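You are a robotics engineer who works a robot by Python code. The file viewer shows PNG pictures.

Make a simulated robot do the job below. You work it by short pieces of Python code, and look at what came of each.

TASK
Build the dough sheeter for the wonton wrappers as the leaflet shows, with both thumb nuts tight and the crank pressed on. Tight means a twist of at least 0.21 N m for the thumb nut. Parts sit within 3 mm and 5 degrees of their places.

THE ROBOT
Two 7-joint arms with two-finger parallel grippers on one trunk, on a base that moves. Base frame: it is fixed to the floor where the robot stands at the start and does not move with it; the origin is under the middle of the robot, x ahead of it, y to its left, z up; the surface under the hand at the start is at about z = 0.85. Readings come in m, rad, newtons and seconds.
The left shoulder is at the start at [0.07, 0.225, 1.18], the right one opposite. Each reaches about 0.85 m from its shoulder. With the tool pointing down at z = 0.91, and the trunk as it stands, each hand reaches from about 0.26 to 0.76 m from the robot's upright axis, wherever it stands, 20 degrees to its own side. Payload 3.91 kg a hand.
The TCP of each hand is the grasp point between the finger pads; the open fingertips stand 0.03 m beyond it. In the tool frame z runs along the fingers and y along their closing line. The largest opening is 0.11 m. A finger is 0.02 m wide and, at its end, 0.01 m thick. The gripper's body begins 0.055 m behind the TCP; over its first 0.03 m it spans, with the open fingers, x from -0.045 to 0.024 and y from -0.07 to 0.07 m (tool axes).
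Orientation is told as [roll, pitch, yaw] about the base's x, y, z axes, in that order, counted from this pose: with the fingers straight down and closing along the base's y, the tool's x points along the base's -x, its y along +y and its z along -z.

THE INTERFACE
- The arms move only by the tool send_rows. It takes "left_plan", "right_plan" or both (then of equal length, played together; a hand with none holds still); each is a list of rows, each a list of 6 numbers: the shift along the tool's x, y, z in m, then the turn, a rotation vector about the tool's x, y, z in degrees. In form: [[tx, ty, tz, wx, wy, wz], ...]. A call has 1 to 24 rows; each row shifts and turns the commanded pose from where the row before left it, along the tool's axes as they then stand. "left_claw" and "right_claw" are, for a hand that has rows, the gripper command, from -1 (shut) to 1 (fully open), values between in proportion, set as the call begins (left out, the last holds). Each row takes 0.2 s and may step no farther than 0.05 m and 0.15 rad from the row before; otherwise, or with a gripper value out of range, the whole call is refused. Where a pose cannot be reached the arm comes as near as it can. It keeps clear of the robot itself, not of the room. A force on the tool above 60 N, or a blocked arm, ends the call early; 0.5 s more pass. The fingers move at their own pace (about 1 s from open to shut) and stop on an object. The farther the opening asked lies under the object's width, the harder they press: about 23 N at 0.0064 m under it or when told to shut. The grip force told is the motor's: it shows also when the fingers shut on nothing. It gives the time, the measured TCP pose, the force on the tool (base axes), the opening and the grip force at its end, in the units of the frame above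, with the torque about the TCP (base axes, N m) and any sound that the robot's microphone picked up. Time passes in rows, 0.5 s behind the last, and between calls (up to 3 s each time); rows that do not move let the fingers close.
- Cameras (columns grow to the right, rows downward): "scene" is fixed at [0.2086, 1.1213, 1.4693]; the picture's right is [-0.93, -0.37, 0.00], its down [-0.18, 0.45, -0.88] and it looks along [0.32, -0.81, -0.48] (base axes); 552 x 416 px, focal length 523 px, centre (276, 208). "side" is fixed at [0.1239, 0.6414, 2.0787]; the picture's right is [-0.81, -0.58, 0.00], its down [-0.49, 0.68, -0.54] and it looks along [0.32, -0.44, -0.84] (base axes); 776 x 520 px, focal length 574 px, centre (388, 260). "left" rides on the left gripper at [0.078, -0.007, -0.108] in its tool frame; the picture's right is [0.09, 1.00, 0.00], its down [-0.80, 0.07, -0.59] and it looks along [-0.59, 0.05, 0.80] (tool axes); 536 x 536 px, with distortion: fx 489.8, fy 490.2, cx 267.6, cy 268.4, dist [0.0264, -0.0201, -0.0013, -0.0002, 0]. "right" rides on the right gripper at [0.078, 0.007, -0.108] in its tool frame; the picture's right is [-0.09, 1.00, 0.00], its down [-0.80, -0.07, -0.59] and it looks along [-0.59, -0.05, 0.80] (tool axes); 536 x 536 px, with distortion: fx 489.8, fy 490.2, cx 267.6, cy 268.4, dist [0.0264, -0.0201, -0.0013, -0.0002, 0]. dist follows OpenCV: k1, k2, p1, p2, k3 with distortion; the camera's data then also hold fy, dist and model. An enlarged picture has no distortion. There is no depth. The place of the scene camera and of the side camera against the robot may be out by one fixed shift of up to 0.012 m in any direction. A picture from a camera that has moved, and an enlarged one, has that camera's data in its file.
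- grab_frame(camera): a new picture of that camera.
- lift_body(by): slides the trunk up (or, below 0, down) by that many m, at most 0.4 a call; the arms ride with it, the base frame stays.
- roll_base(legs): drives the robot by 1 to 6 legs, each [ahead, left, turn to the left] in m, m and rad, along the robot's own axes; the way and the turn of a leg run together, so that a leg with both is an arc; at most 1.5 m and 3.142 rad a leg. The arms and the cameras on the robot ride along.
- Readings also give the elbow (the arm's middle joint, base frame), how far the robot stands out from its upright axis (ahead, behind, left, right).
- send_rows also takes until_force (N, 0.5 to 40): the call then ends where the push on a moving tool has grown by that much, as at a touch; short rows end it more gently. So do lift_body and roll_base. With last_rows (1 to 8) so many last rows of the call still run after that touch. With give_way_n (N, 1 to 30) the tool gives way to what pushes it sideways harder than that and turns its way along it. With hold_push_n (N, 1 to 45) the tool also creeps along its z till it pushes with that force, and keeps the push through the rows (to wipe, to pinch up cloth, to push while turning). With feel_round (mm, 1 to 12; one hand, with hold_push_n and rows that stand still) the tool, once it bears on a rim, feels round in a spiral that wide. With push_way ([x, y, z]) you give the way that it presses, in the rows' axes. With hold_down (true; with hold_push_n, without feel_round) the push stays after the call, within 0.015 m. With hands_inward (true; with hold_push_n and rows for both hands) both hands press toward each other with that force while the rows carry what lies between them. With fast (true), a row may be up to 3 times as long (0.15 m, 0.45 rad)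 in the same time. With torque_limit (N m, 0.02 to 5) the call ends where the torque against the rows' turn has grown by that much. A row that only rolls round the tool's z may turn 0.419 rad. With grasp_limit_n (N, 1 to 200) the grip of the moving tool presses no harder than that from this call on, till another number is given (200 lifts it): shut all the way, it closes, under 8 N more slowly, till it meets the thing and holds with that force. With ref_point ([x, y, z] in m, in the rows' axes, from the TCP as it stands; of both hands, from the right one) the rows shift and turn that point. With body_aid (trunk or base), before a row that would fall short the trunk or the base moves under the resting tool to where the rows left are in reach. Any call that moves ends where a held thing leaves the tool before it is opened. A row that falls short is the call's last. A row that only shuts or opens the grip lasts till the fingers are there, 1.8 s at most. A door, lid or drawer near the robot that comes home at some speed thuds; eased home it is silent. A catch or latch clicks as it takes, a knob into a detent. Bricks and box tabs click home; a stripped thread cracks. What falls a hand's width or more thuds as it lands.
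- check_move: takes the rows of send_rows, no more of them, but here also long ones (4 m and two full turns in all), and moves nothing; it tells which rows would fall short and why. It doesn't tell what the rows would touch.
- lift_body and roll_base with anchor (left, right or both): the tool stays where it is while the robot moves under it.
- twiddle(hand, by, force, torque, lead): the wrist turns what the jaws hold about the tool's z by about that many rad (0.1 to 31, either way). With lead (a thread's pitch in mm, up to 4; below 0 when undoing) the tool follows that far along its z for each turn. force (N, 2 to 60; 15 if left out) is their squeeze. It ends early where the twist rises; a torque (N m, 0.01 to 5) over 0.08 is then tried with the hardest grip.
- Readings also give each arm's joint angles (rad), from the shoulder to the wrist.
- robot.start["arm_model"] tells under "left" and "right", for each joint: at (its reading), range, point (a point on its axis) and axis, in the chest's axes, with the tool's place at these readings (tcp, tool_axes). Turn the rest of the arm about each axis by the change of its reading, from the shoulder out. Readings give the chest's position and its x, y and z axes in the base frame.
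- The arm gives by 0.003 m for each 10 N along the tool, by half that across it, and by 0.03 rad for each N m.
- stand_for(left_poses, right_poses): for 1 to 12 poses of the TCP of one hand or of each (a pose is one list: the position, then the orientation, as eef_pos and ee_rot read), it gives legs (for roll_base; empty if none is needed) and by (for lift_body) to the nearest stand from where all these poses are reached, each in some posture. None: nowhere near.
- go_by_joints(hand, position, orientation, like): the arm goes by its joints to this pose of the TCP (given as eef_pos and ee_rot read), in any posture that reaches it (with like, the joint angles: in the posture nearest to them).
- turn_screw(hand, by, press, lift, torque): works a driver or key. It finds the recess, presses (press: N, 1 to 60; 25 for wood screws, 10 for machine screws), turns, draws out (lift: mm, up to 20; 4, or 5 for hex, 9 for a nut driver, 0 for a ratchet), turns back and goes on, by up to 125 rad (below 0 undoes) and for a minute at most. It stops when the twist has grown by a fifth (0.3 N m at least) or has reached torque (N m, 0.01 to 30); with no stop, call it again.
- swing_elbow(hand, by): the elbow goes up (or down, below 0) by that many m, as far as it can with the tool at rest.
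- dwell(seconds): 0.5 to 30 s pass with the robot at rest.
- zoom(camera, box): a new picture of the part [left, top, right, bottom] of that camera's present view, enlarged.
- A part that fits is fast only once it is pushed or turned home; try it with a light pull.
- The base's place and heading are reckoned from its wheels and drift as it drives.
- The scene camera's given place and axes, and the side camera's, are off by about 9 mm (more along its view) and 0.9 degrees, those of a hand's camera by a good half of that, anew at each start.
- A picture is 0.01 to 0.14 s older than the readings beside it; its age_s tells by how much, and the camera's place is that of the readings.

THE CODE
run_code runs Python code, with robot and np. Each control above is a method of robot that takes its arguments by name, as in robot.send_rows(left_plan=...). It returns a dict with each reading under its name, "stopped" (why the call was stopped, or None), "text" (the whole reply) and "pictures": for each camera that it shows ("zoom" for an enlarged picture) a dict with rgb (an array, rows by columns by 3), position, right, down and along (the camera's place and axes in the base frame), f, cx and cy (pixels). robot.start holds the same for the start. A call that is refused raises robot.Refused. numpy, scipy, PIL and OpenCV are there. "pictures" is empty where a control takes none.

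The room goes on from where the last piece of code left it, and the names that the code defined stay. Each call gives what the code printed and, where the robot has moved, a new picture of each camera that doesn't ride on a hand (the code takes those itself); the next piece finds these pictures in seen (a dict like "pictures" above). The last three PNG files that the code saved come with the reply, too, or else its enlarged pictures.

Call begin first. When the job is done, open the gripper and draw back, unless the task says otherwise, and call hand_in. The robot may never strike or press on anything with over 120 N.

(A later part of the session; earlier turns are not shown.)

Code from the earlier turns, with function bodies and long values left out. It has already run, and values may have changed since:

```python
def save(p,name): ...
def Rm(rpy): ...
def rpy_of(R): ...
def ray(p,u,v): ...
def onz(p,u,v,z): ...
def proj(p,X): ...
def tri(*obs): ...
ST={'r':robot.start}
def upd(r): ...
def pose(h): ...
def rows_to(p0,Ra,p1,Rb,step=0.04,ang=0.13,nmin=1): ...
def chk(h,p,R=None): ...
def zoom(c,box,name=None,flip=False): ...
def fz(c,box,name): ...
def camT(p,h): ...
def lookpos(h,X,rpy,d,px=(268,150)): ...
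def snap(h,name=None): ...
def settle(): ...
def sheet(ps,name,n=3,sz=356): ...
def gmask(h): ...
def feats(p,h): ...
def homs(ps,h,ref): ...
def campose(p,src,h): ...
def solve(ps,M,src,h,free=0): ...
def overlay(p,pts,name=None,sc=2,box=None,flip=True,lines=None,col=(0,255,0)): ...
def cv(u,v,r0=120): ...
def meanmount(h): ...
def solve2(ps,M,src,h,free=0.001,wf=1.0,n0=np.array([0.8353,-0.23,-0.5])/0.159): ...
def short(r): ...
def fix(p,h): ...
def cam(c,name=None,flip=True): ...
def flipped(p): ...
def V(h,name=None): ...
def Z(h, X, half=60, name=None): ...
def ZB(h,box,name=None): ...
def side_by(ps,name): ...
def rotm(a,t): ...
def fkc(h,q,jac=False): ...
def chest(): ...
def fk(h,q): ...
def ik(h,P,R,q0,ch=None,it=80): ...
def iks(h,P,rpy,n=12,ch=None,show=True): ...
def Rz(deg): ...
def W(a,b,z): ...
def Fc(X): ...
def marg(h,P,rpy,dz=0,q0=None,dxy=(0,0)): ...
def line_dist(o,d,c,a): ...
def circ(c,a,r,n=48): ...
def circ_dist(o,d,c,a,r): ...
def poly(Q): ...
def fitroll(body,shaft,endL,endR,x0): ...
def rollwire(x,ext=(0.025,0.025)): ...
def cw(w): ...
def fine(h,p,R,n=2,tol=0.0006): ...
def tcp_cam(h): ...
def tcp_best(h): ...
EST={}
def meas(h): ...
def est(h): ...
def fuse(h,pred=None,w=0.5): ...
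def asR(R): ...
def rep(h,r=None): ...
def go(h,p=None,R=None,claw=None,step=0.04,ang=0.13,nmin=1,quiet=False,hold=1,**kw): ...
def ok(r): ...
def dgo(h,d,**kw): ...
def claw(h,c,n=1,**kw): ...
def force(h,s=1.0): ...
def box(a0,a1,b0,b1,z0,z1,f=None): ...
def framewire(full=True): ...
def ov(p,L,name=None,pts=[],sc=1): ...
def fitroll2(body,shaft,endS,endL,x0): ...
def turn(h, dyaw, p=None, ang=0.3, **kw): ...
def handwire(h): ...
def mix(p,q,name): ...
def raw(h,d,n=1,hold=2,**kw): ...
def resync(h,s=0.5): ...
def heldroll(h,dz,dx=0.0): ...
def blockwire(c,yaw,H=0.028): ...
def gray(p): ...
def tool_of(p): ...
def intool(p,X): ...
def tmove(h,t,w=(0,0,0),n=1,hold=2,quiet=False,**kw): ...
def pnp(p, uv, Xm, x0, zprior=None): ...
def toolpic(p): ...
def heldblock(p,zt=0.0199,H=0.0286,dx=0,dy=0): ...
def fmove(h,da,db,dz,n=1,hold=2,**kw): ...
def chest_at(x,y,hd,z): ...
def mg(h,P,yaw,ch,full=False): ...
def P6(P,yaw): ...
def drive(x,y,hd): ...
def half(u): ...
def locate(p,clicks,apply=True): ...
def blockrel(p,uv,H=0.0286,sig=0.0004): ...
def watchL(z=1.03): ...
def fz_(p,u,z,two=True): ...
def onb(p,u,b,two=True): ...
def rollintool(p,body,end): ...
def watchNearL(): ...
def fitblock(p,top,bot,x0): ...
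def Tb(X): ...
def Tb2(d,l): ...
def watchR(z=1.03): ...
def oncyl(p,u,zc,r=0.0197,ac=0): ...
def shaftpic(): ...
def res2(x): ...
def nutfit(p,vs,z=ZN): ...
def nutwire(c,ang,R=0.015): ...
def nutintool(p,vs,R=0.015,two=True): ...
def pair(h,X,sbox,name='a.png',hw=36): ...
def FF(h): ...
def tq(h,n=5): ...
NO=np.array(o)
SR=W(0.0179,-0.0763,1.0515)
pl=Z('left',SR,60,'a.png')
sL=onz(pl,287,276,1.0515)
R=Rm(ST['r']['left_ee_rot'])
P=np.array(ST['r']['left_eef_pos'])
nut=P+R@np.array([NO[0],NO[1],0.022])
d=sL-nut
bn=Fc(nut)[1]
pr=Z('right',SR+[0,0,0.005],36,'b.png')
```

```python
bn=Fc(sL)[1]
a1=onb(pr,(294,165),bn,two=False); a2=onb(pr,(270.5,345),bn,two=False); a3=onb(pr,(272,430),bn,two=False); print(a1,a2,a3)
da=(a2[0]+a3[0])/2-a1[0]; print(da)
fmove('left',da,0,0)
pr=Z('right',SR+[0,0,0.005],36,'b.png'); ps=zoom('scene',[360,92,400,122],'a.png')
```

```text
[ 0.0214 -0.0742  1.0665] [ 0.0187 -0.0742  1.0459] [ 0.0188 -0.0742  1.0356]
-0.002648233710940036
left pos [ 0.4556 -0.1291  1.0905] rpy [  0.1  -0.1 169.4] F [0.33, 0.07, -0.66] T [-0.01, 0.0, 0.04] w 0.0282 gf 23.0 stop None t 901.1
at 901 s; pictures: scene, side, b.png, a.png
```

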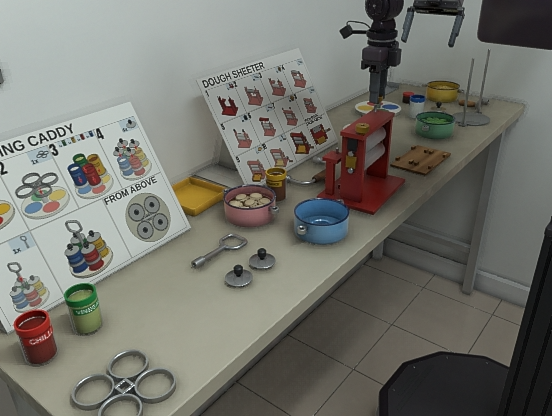

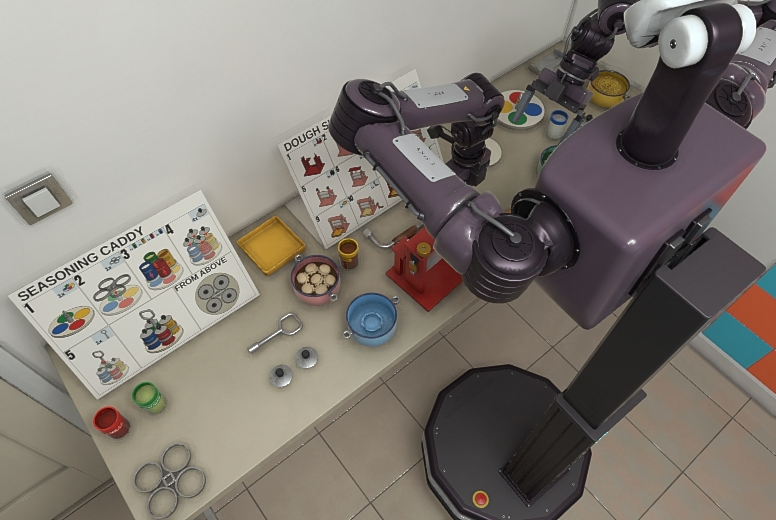

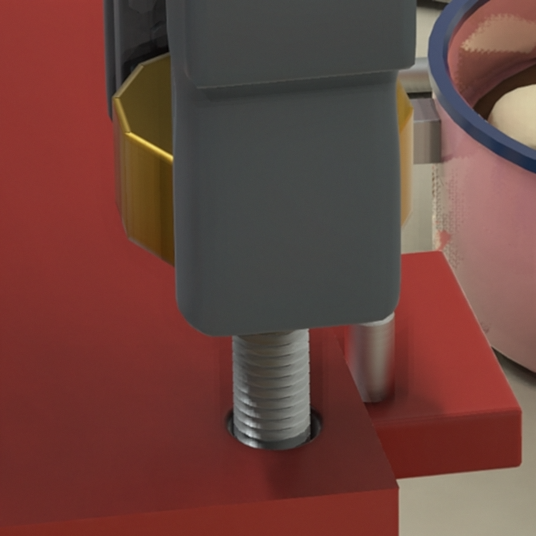

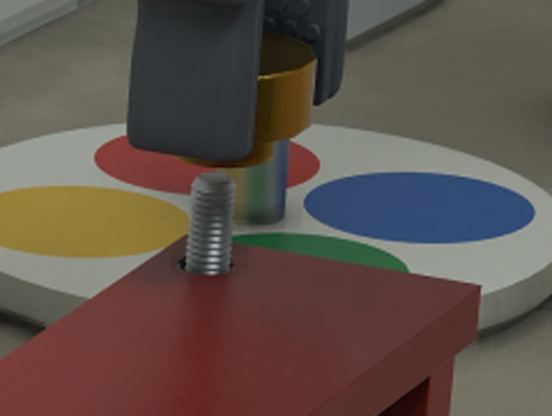

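```python
s0=np.array(proj(ps,sL)); print('stud top proj',s0)
ps2=dict(ps); ps2['cx']=ps['cx']+213.5-s0[0]; ps2['cy']=ps['cy']+178-s0[1]
def ring(c,r,z,n=36): 
    t=np.linspace(0,2*np.pi,n+1); return np.c_[c[0]+r*np.cos(t),c[1]+r*np.sin(t),np.full(n+1,z)]
for z,r_ in ((1.0515,0.003),(1.0355,0.004),(1.0555,0.0085),(1.0616,0.0148),(1.0739,0.0148)):
    q=np.array([proj(ps2,x) for x in ring(sL,r_,z)]); print(z,r_,q[:,0].min().round(),q[:,0].max().round(),q[:,1].min().round(),q[:,1].max().round())
from PIL import Image
im=Image.fromarray(ps['rgb']).crop((110,0,350,290)).resize((720,870),Image.LANCZOS); im.save('a.png')
```

```text
stud top proj [121.7803 264.8759]
1.0515 0.003 197.0 230.0 173.0 183.0
1.0355 0.004 184.0 228.0 256.0 271.0
1.0555 0.0085 168.0 263.0 142.0 172.0
1.0616 0.0148 135.0 302.0 98.0 150.0
1.0739 0.0148 141.0 308.0 32.0 83.0
at 901 s; pictures: a.png
```

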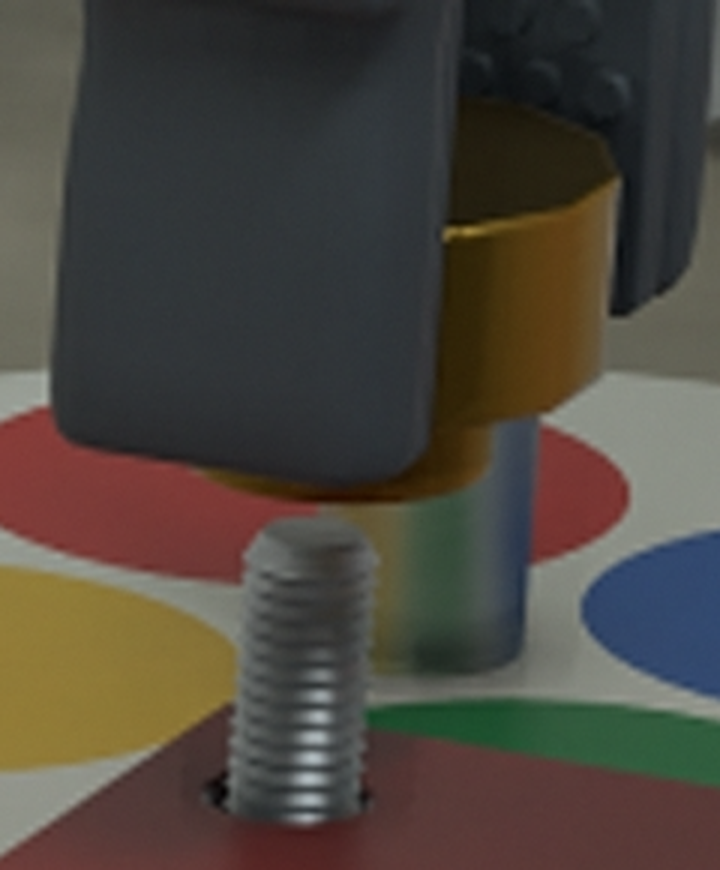

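```python
cor=onz(pl,125,442,1.0355); print('corner rel stud',Fc(cor)-Fc(sL))
pl2=Z('left',cor,70,'a.png'); print(proj(pl2,cor))
```

```text
corner rel stud [ 0.0101 -0.0136 -0.016 ]
[266.0805 266.0885]
at 901 s; pictures: a.png
```

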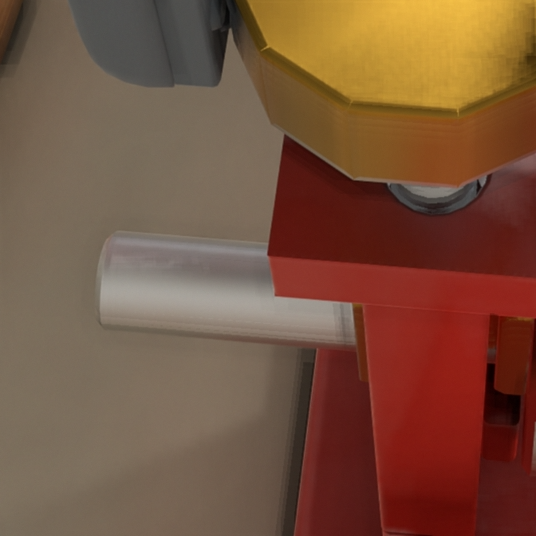

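```python
cor2=onz(pl2,268,256,1.0355); s2=sL+(cor2-cor)
R=Rm(ST['r']['left_ee_rot']); P=np.array(ST['r']['left_eef_pos'])
print('stud in tool',R.T@(s2-P),'nut in tool',NO)
hole=onz(pl2,438,213,1.0355); hole0=onz(pl,287,400,1.0355); print(R.T@(sL+hole-hole0-P))
for u,v,z in [(352,104,NO[2]),(458,113,NO[2])]:
    o,d=ray(pl2,u,v); o=R.T@(o-P); d=R.T@d; print(o+d*(z-o[2])/d[2])
```

```text
stud in tool [ 0.0023 -0.0005  0.0396] nut in tool [ 0.0021 -0.      0.0168]
[ 0.0022 -0.0007  0.0396]
[0.0159 0.0041 0.0168]
[ 0.0159 -0.0032  0.0168]
at 901 s; pictures: none, as the robot has not moved
```

```python
fmove('left',0.0003,0.001,0)
r=tmove('left',[0,0,0.009],n=9,until_force=4)
print(FF('left'))
pr=Z('right',SR+[0,0,0.005],36,'b.png'); ps=zoom('scene',[360,92,400,122],'a.png')
```

```text
left pos [ 0.4564 -0.1282  1.0898] rpy [  0.1  -0.1 169.3] F [0.22, 0.08, -1.22] T [0.03, -0.05, -0.01] w 0.0282 gf 23.9 stop None t 901.8
left pos [ 0.4569 -0.1284  1.0811] rpy [  0.1  -0.2 169.3] F [-0.65, -0.41, -0.96] T [-0.02, -0.01, 0.03] w 0.0282 gf 23.3 stop None t 904.2
[-0.56 -0.52 -0.96]
at 904 s; pictures: scene, side, b.png, a.png
```

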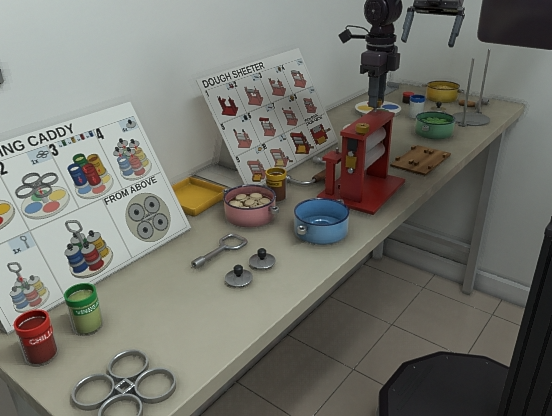

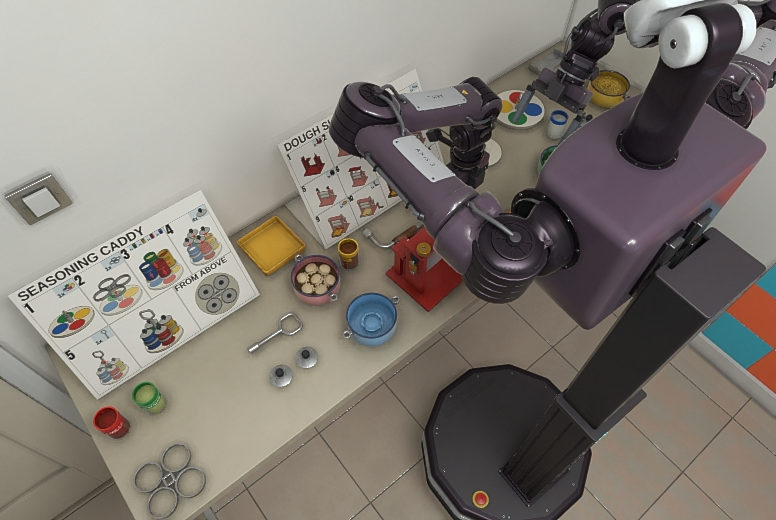

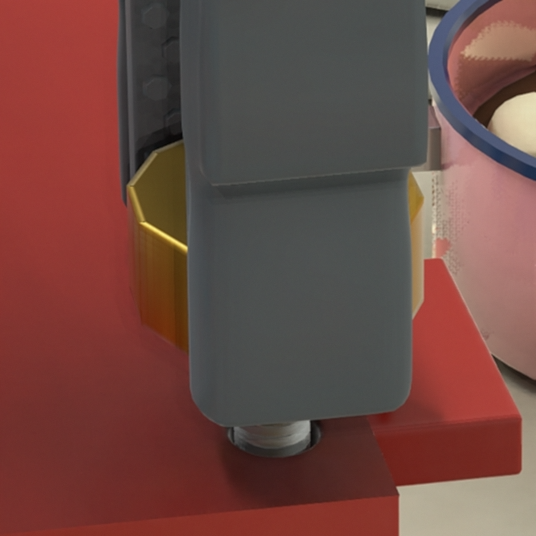

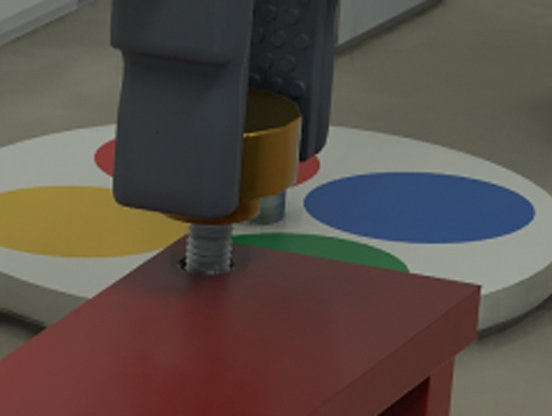

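```python
fmove('left',-0.0005,0,0)
r=tmove('left',[0,0,0.0095],n=12,until_force=4)
print(FF('left'))
pr=Z('right',SR+[0,0,0.0],36,'b.png'); ps=zoom('scene',[360,92,400,122],'a.png')
```

```text
left pos [ 0.4565 -0.1281  1.0809] rpy [  0.   -0.2 169.3] F [-0.49, 0.16, -0.72] T [-0.03, -0.03, -0.01] w 0.0282 gf 23.2 stop None t 904.9
left pos [ 0.4566 -0.1283  1.076 ] rpy [ -0.1  -0.1 169.4] F [1.5, 2.7, -0.8] T [0.04, -0.07, 0.01] w 0.0282 gf 23.6 stop stopped in row 10 (left hand): the force on the tool changed by as much as was asked; the commanded pose now lies on the row's line, as far along as the tool got t 907.4
   !! stopped in row 10 (left hand): the force on the tool changed by as much as was asked; the commanded pose now lies on the row's line, as far along as the tool got
[ 0.98  2.93 -0.8 ]
at 907 s; pictures: scene, side, b.png, a.png
```

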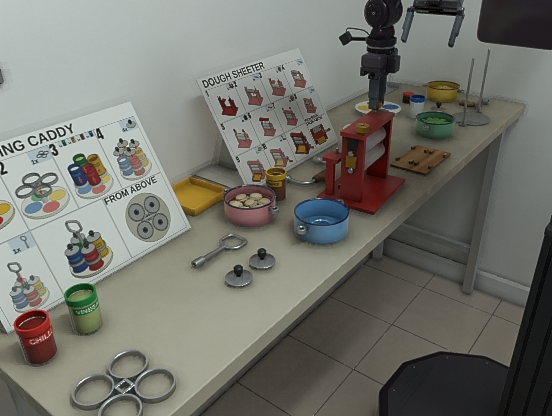

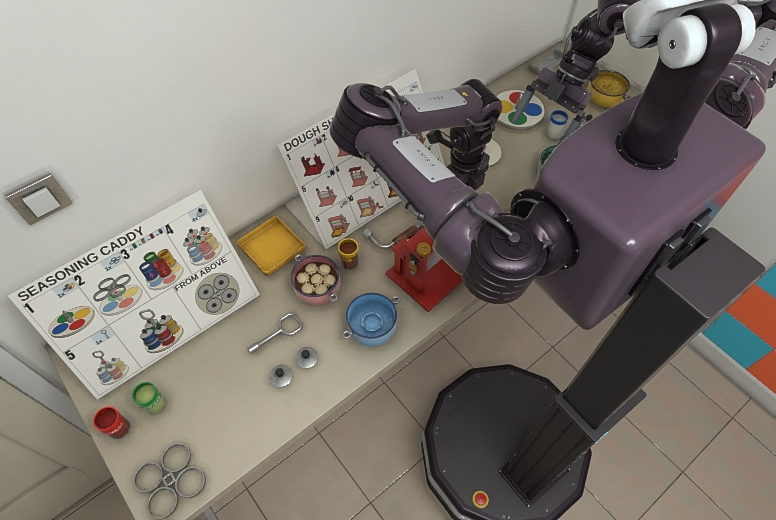

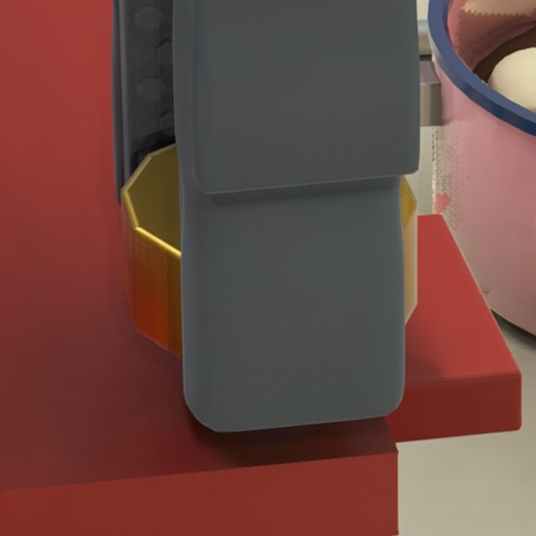

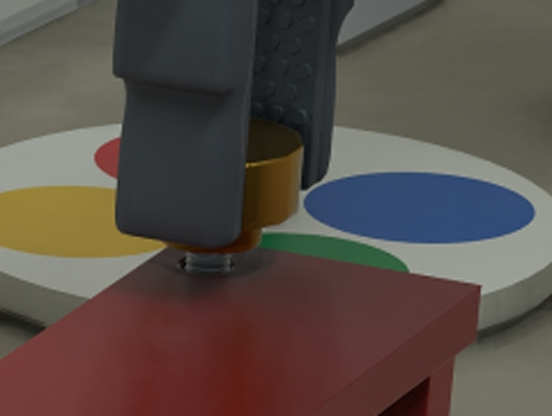

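```python
fmove('left',0.0001,0.0005,0); print(FF('left'))
r=tmove('left',[0,0,0.004],n=8,until_force=5)
print(FF('left'))
ps=zoom('scene',[360,92,400,122],'a.png')
```

```text
left pos [ 0.4567 -0.128   1.076 ] rpy [ -0.   -0.1 169.4] F [1.83, 0.62, -0.76] T [0.03, -0.1, 0.02] w 0.0282 gf 23.1 stop None t 908.1
[ 1.68  0.95 -0.76]
left pos [ 0.4566 -0.1282  1.076 ] rpy [  0.   -0.1 169.4] F [-0.1, -0.2, -1.6] T [0.03, -0.03, 0.0] w 0.0282 gf 23.6 stop stopped in row 4 (left hand): the force on the tool changed by as much as was asked; the commanded pose now lies on the row's line, as far along as the tool got t 909.4
   !! stopped in row 4 (left hand): the force on the tool changed by as much as was asked; the commanded pose now lies on the row's line, as far along as the tool got
[-0.06 -0.21 -1.6 ]
at 909 s; pictures: scene, side, a.png
```

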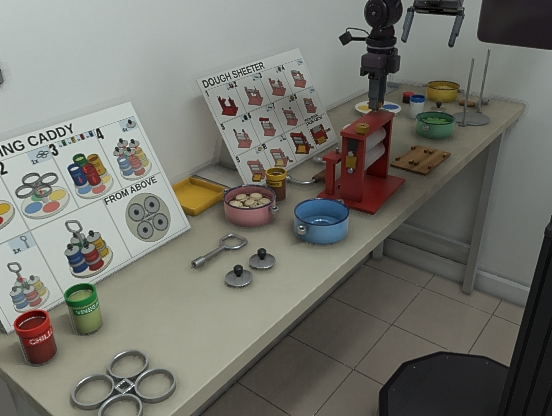

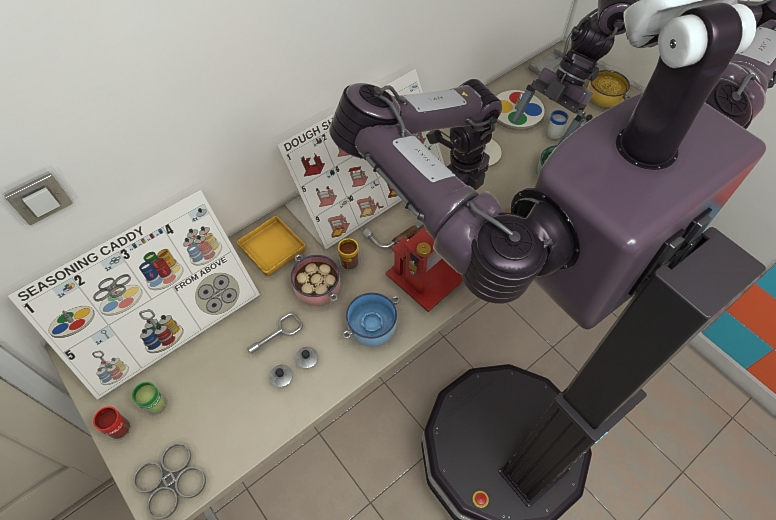

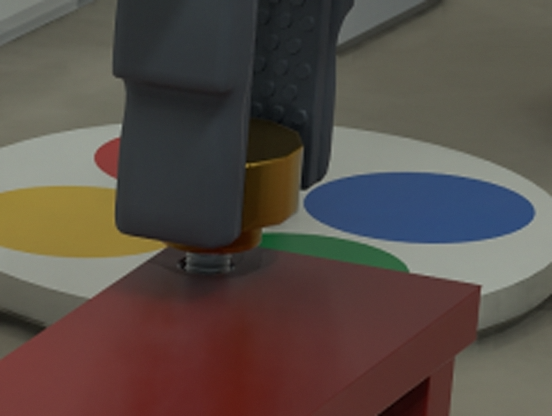

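```python
claw('left',cw(0.0445),4)
tmove('left',[0.0019,0,0])
pz=ZB('left',[190,240,350,400],'b.png'); ps=zoom('scene',[360,92,400,122],'a.png')
```

```text
left pos [ 0.4561 -0.1284  1.0757] rpy [  0.   -0.1 169.3] F [0.35, -0.3, -0.17] T [0.04, 0.04, -0.03] w 0.0443 gf 0.1 stop None t 910.5
left pos [ 0.4582 -0.1288  1.0756] rpy [ -0.   -0.1 169.4] F [-0.03, -0.3, 1.0] T [0.01, -0.03, 0.01] w 0.0443 gf 0.0 stop None t 911.2
at 911 s; pictures: scene, side, b.png, a.png
```

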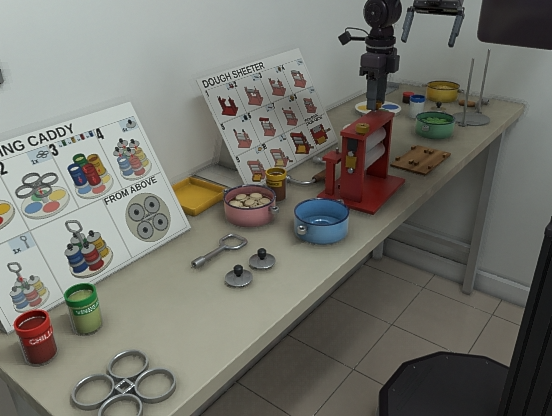

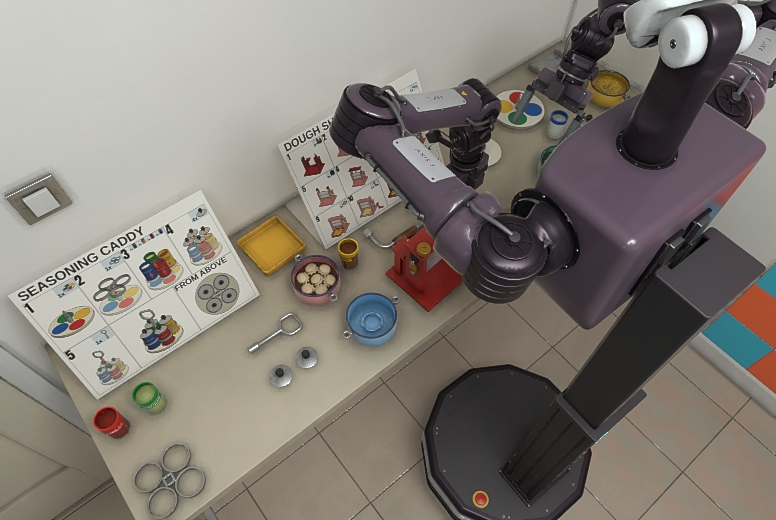

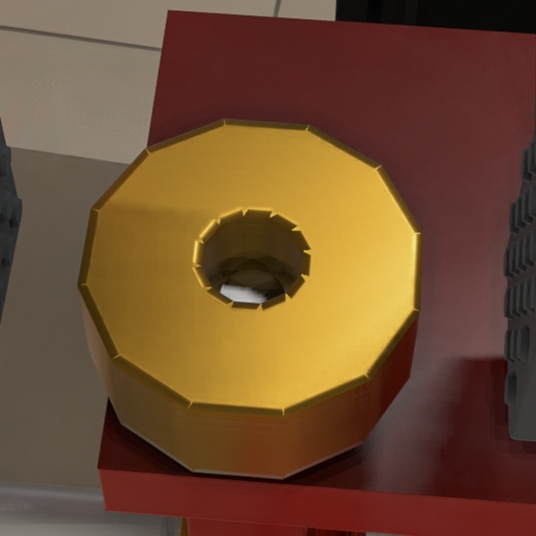

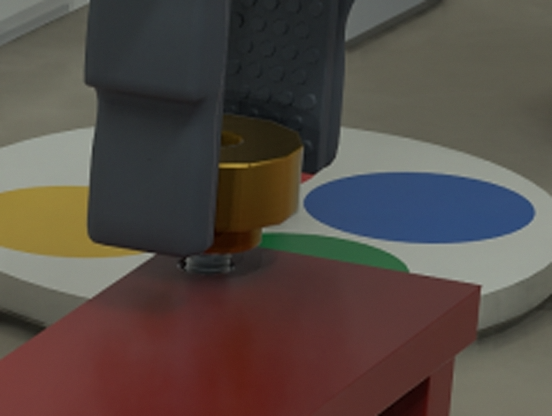

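```python
vs=[(224,119),(309,125),(381,165),(421,233),(420,312),(370,380),(285,416),(189,409),(114,360),(79,286),(93,208),(147,149)]
o=nutintool(pz,vs,R=0.0148,two=False)
if np.hypot(o[0],o[1])>0.0005: tmove('left',[o[0],o[1],0])
r=robot.twiddle(hand='left',by=6.3,force=15,torque=0.27,lead=1.25); upd(r); EST.clear()
print(r['stopped'],r['fingers rolled'],r['strokes'],r['left_eef_pos'],r['left_ee_rot'],r['left_joint angles'])
pz=ZB('left',[190,240,350,400],'b.png'); ps=zoom('scene',[360,92,400,122],'a.png')
```

```text
in tool [0.0007 0.     0.017  0.0148] per mm z [-0.5965  0.0528  1.      0.1231]
left pos [ 0.4586 -0.1289  1.0755] rpy [ -0.   -0.1 169.3] F [-0.18, -0.09, -0.34] T [0.01, -0.01, 0.0] w 0.0443 gf 0.0 stop None t 911.9
None 6.283 3 [0.4585, -0.1298, 1.0747] [-0.001, 0.002, -0.187] [1.944, -0.052, -2.269, 1.782, -0.801, 0.227, -2.8]
at 930 s; pictures: scene, side, b.png, a.png
```

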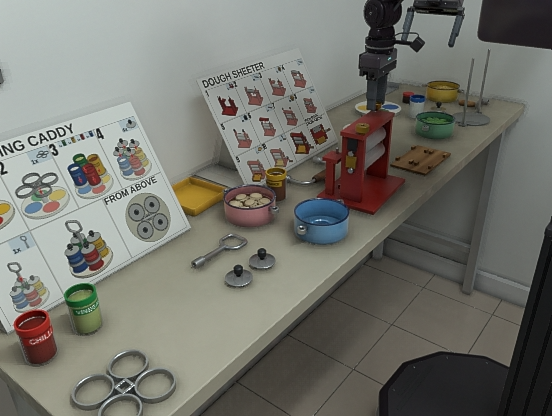

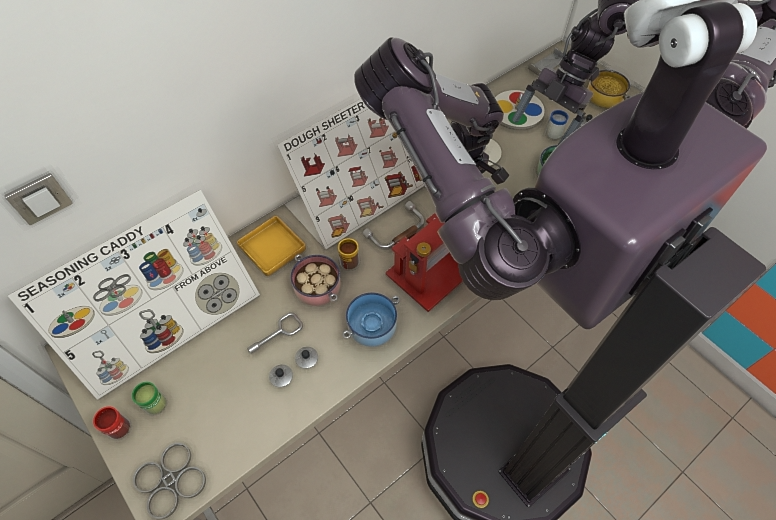

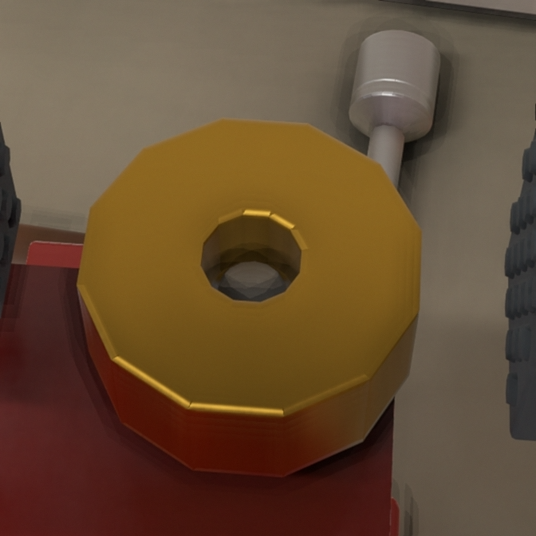

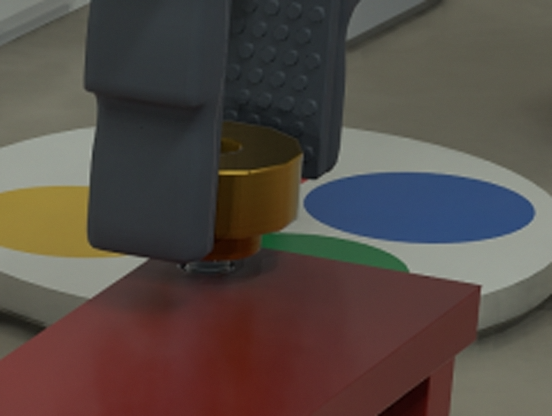

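```python
r=robot.twiddle(hand='left',by=18.8,force=15,torque=0.28,lead=1.25); upd(r); EST.clear()
print(r['stopped'],r['fingers rolled'],r['strokes'],r['left_eef_pos'],r['left_ee_rot'],r['left_joint angles'])
pz=ZB('left',[190,240,350,400],'b.png'); ps=zoom('scene',[360,92,400,122],'a.png')
```

```text
None 18.797 7 [0.4586, -0.129, 1.0718] [0.005, -0.003, -0.15] [1.646, 0.11, -1.963, 1.717, -1.182, 0.014, -2.953]
at 998 s; pictures: scene, side, b.png, a.png
```

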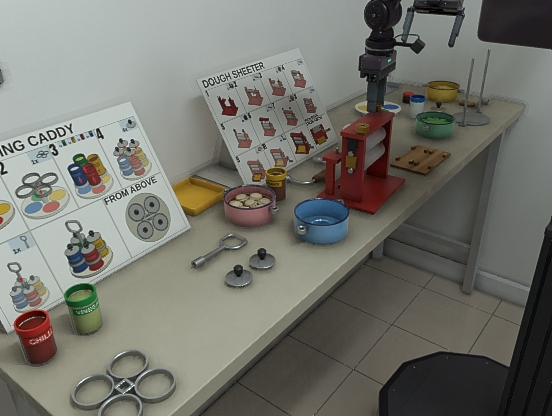

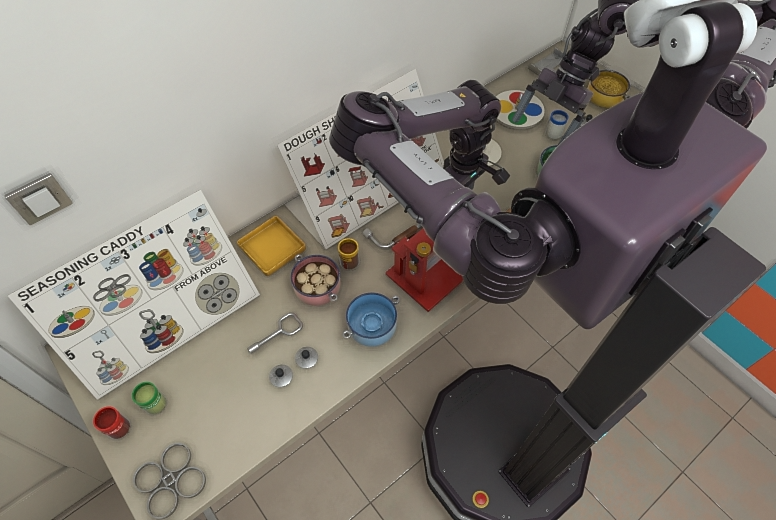

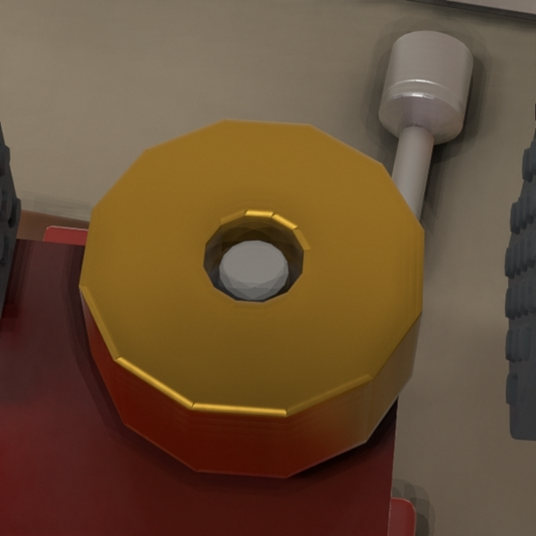

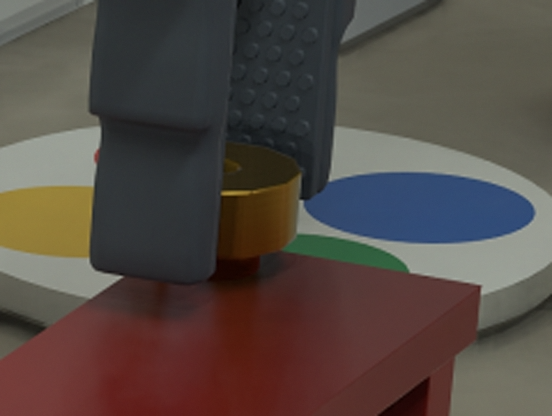

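```python
tmove('left',[0,0,0.0012])
r=robot.twiddle(hand='left',by=9,force=15,torque=0.28,lead=1.25); upd(r); EST.clear()
print(r['stopped'],r['fingers rolled'],r['strokes'],r['left_eef_pos'],r['left_ee_rot'],r['left_joint angles'])
print([l for l in r['text'].split('\n') if 'sound' in l or 'hear' in l or 'crack' in l])
pz=ZB('left',[190,240,350,400],'b.png'); ps=zoom('scene',[360,92,400,122],'a.png')
```

```text
left pos [ 0.459  -0.1289  1.07  ] rpy [ 0.2 -0.2 -8.6] F [0.32, -0.25, 0.17] T [0.01, 0.01, -0.01] w 0.0448 gf 0.1 stop None t 998.5
None 9.006 4 [0.4549, -0.1309, 1.07] [-0.003, -0.002, 0.277] [1.588, 0.129, -1.894, 1.712, -1.25, -0.035, -2.55]
[]
at 1040 s; pictures: scene, side, b.png, a.png
```

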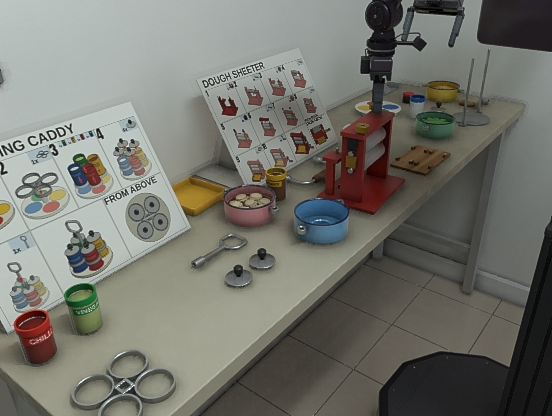

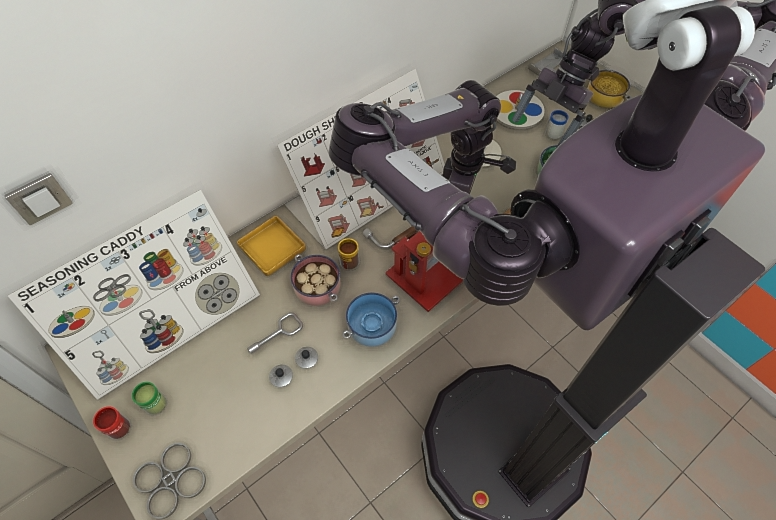

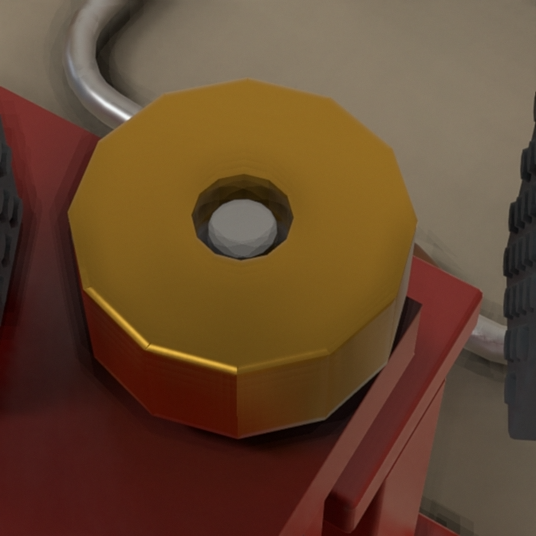

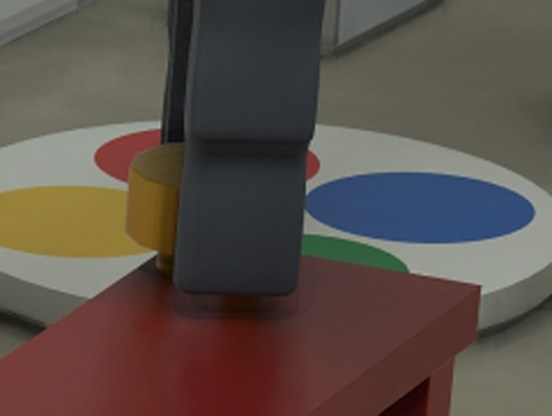

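```python
print(r['text'])
vs=[(247,79),(330,97),(393,150),(416,223),(393,298),(329,352),(237,372),(148,346),(86,287),(68,213),(98,140),(164,93)]
o=nutintool(pz,vs,R=0.0148,two=False)
print(nutfit(pz,vs,z=1.0539))
```

```text
time: 1039.5
left_eef_pos: [0.4549, -0.1309, 1.07]
left_ee_rot: [-0.003, -0.002, 0.277]
left_force: [-0.2, -0.9, -0.6]
left_mean force: [-0.3, 0.66, -0.13]
left_wrist_torque: [0.01, -0.01, 0.01]
left_grip_width: 0.0443
left_grip_force: 0.0
left_joint angles: [1.588, 0.129, -1.894, 1.712, -1.25, -0.035, -2.55]
left_elbow: [0.5207, 0.1373, 1.4241]
right_eef_pos: [0.3732, -0.3119, 1.1927]
right_ee_rot: [-0.002, -0.56, 1.382]
right_force: [0.6, 0.3, -0.4]
right_mean force: [-0.25, -0.01, 0.01]
right_wrist_torque: [0.03, 0.0, 0.03]
right_grip_width: 0.1099
right_grip_force: 0.1
right_joint angles: [1.925, 1.428, -1.955, 2.178, -1.161, 0.463, 0.705]
right_elbow: [0.0601, -0.5172, 1.4419]
trunk travel left (down, up): [-0.923, 0.017]
robot x, y, heading: [0.0931, 0.0179, -0.311]
stands out: [0.441, 0.265, 0.302, 0.592]
chest position: [0.0975, 0.0126, 1.4267]
chest axes: [[0.9518, -0.3067, -0.0037], [0.3067, 0.9518, 0.0019], [0.0029, -0.0029, 1.0]]
fingers rolled: 9.006
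strokes: 4
in tool [-0.0026  0.0012  0.0154  0.0148] per mm z [-0.6322  0.0633  1.      0.1247]
nut [ 0.4587 -0.1292  1.0539] R [0.0146 0.0148 0.0149 0.0148 0.0149 0.0149 0.0149 0.0147 0.0147 0.0149 0.015  0.0148] vertex angle -11.208180638974882
(array([ 0.4587, -0.1292,  1.0539]), np.float64(-11.208180638974882))
at 1040 s; pictures: none, as the robot has not moved
```

```python
tmove('left',[o[0],o[1],0])
tmove('left',[0,0,0],[0,0,-(63.8-15.9)],n=6)
pz=ZB('left',[190,240,350,400],'b.png'); ps=zoom('scene',[360,92,400,122],'a.png')
```

```text
left pos [ 0.4581 -0.1293  1.0697] rpy [-0.1 -0.2 15.7] F [-0.35, 0.21, 0.03] T [-0.01, 0.02, 0.01] w 0.0443 gf 0.1 stop None t 1040.6
left pos [ 0.4587 -0.129   1.0692] rpy [-0.1 -0.1 63.7] F [-0.17, -0.04, -0.27] T [-0.02, 0.0, -0.04] w 0.0443 gf 0.1 stop None t 1042.5
at 1042 s; pictures: scene, side, b.png, a.png
```

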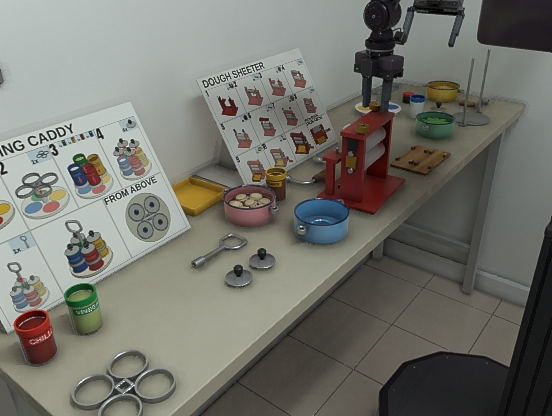

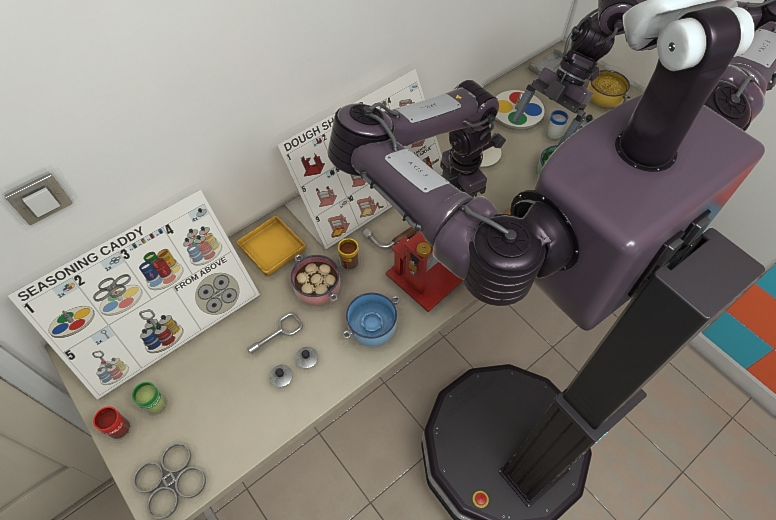

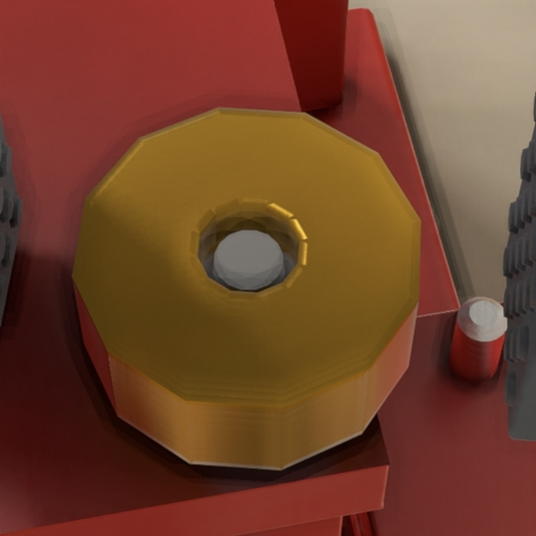

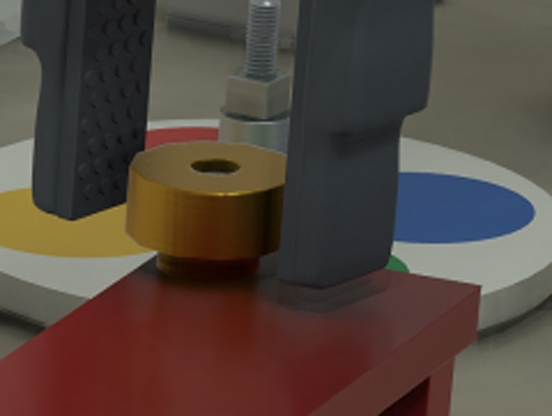

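```python
vs=[(218,108),(305,113),(380,153),(420,222),(421,300),(373,369),(284,407),(187,401),(108,352),(72,277),(85,199),(139,138)]
o=nutintool(pz,vs,R=0.0148,two=False)
if np.hypot(o[0],o[1])>0.0005: tmove('left',[o[0],o[1],0])
claw('left',-1,5,grasp_limit_n=200)
t0=tq('left',4)
pA=ZB('left',[190,240,350,400],'a.png')
y0=np.degrees(ST['r']['left_ee_rot'][2])
r=robot.send_rows(left_plan=[[0,0,0,0,0,0.4]]*24,torque_limit=0.28); upd(r); print(r['stopped'],r['left_wrist_torque'],np.degrees(r['left_ee_rot'][2])-y0,r['left_grip_width'])
pB=ZB('left',[190,240,350,400],'b.png')
```

```text
in tool [0.0013 0.0003 0.0143 0.0148] per mm z [-0.6049  0.0562  1.      0.1259]
left pos [ 0.458  -0.1297  1.0691] rpy [-0.  -0.1 63.7] F [0.27, -0.15, 0.38] T [0.02, -0.02, -0.01] w 0.0443 gf 0.0 stop None t 1043.1
left pos [ 0.4582 -0.1298  1.0685] rpy [ 0.1 -0.1 63.7] F [0.15, -0.49, 0.84] T [-0.09, 0.08, 0.05] w 0.0287 gf 23.2 stop None t 1044.9
Tz 0.003 +- 0.017 Txy [-0.12  0.08] F [-0.2 -1.3  2.1] yaw 63.71 w 0.0287
stopped in row 4 (left hand): the torque grew by the amount asked; the commanded pose is now the measured one [-0.08, 0.0, 0.04] -0.5729577951308258 0.0287
at 1048 s; pictures: scene, side, a.png, b.png
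```

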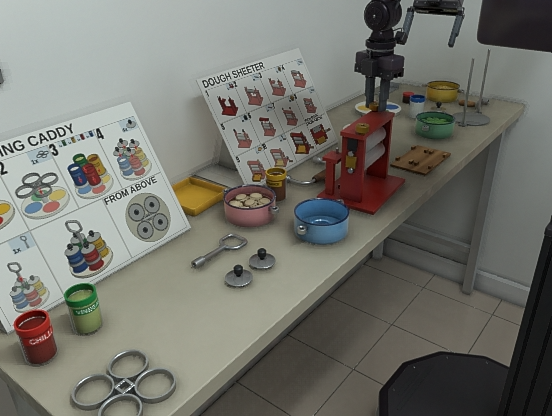

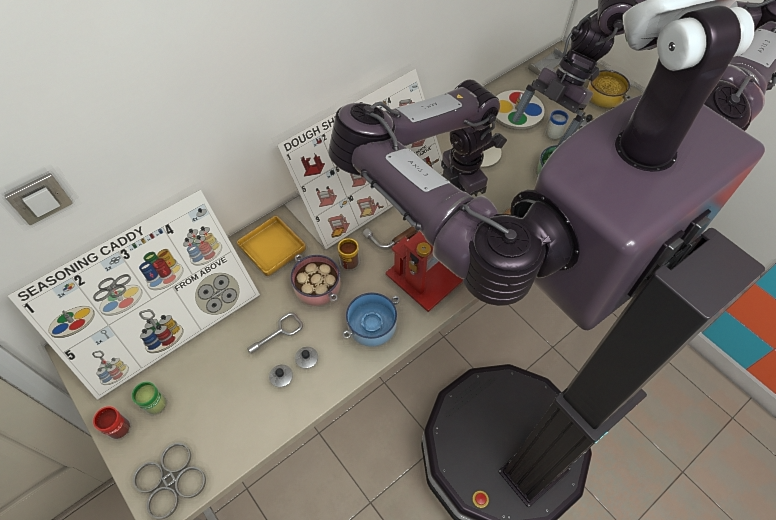

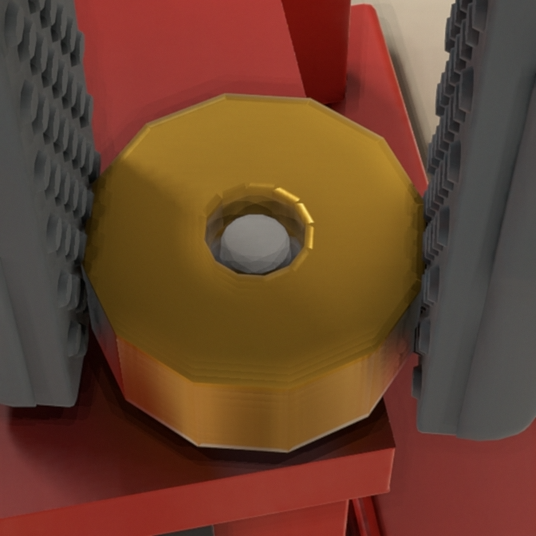

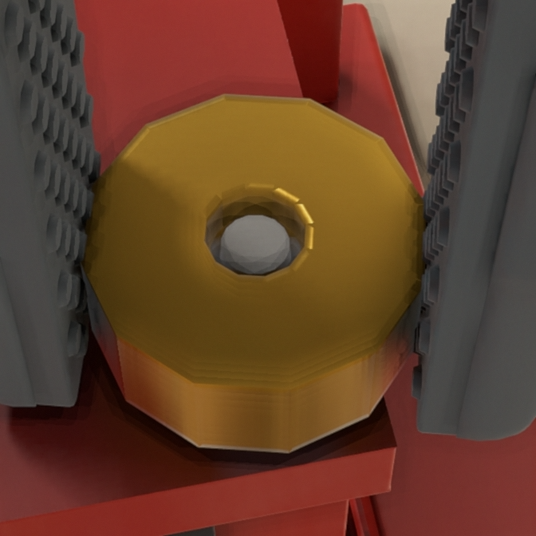

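```python
y0=np.degrees(ST['r']['left_ee_rot'][2])
r=robot.send_rows(left_plan=[[0,0,0,0,0,0.4]]*20,torque_limit=0.33); upd(r); print(r['stopped'],r['left_wrist_torque'],np.degrees(r['left_ee_rot'][2])-y0,r['left_grip_width'])
print([l for l in r['text'].split('\n') if 'sound' in l or 'hear' in l or 'crack' in l])
pB=ZB('left',[190,240,350,400],'b.png')
```

```text
None [-0.06, -0.05, 0.13] -7.563042895726873 0.0287
[]
at 1055 s; pictures: scene, side, b.png
```

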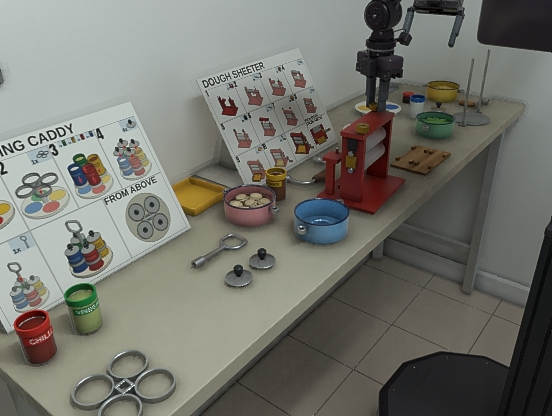

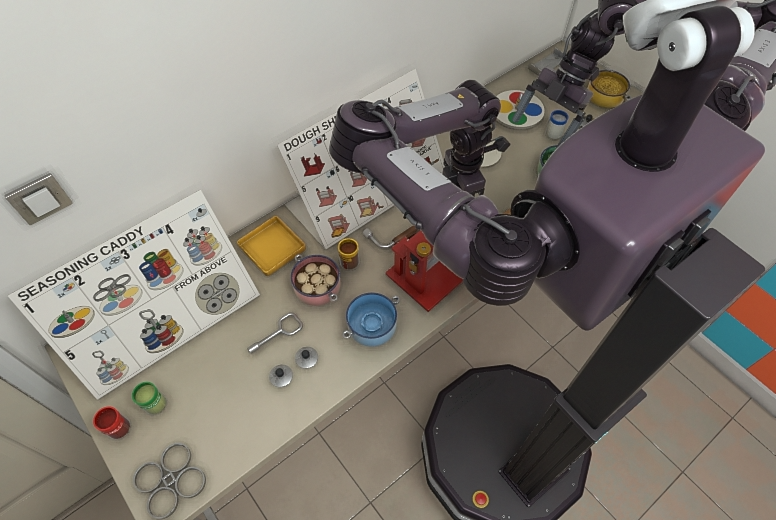

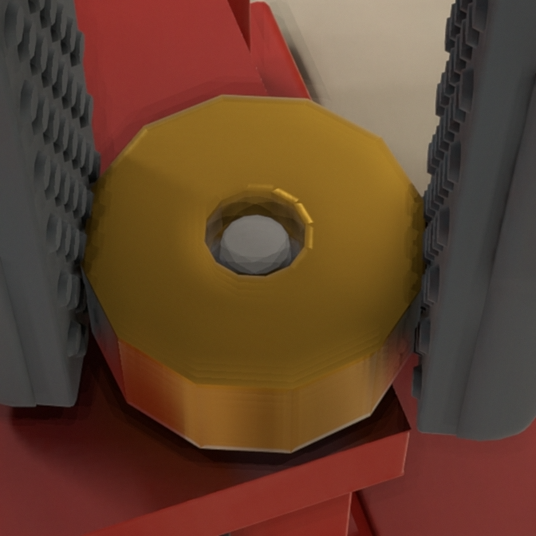

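```python
r=robot.send_rows(left_plan=[[0,0,0,0,0,-0.2]]); upd(r)
t0=tq('left',5)
y0=np.degrees(ST['r']['left_ee_rot'][2])
r=robot.send_rows(left_plan=[[0,0,0,0,0,0.08]]*24,torque_limit=0.22); upd(r); print(r['stopped'],r['left_wrist_torque'],np.degrees(r['left_ee_rot'][2])-y0,r['left_grip_width'])
t0=tq('left',4)
```

```text
Tz 0.110 +- 0.012 Txy [-0.03 -0.01] F [-0.6 -1.   0. ] yaw 55.52 w 0.0287
None [-0.07, 0.13, 0.19] -1.661577605879387 0.0287
Tz 0.085 +- 0.013 Txy [-0.04  0.11] F [-0.1 -1.2 -0.1] yaw 53.57 w 0.0287
at 1067 s; pictures: scene, side
```

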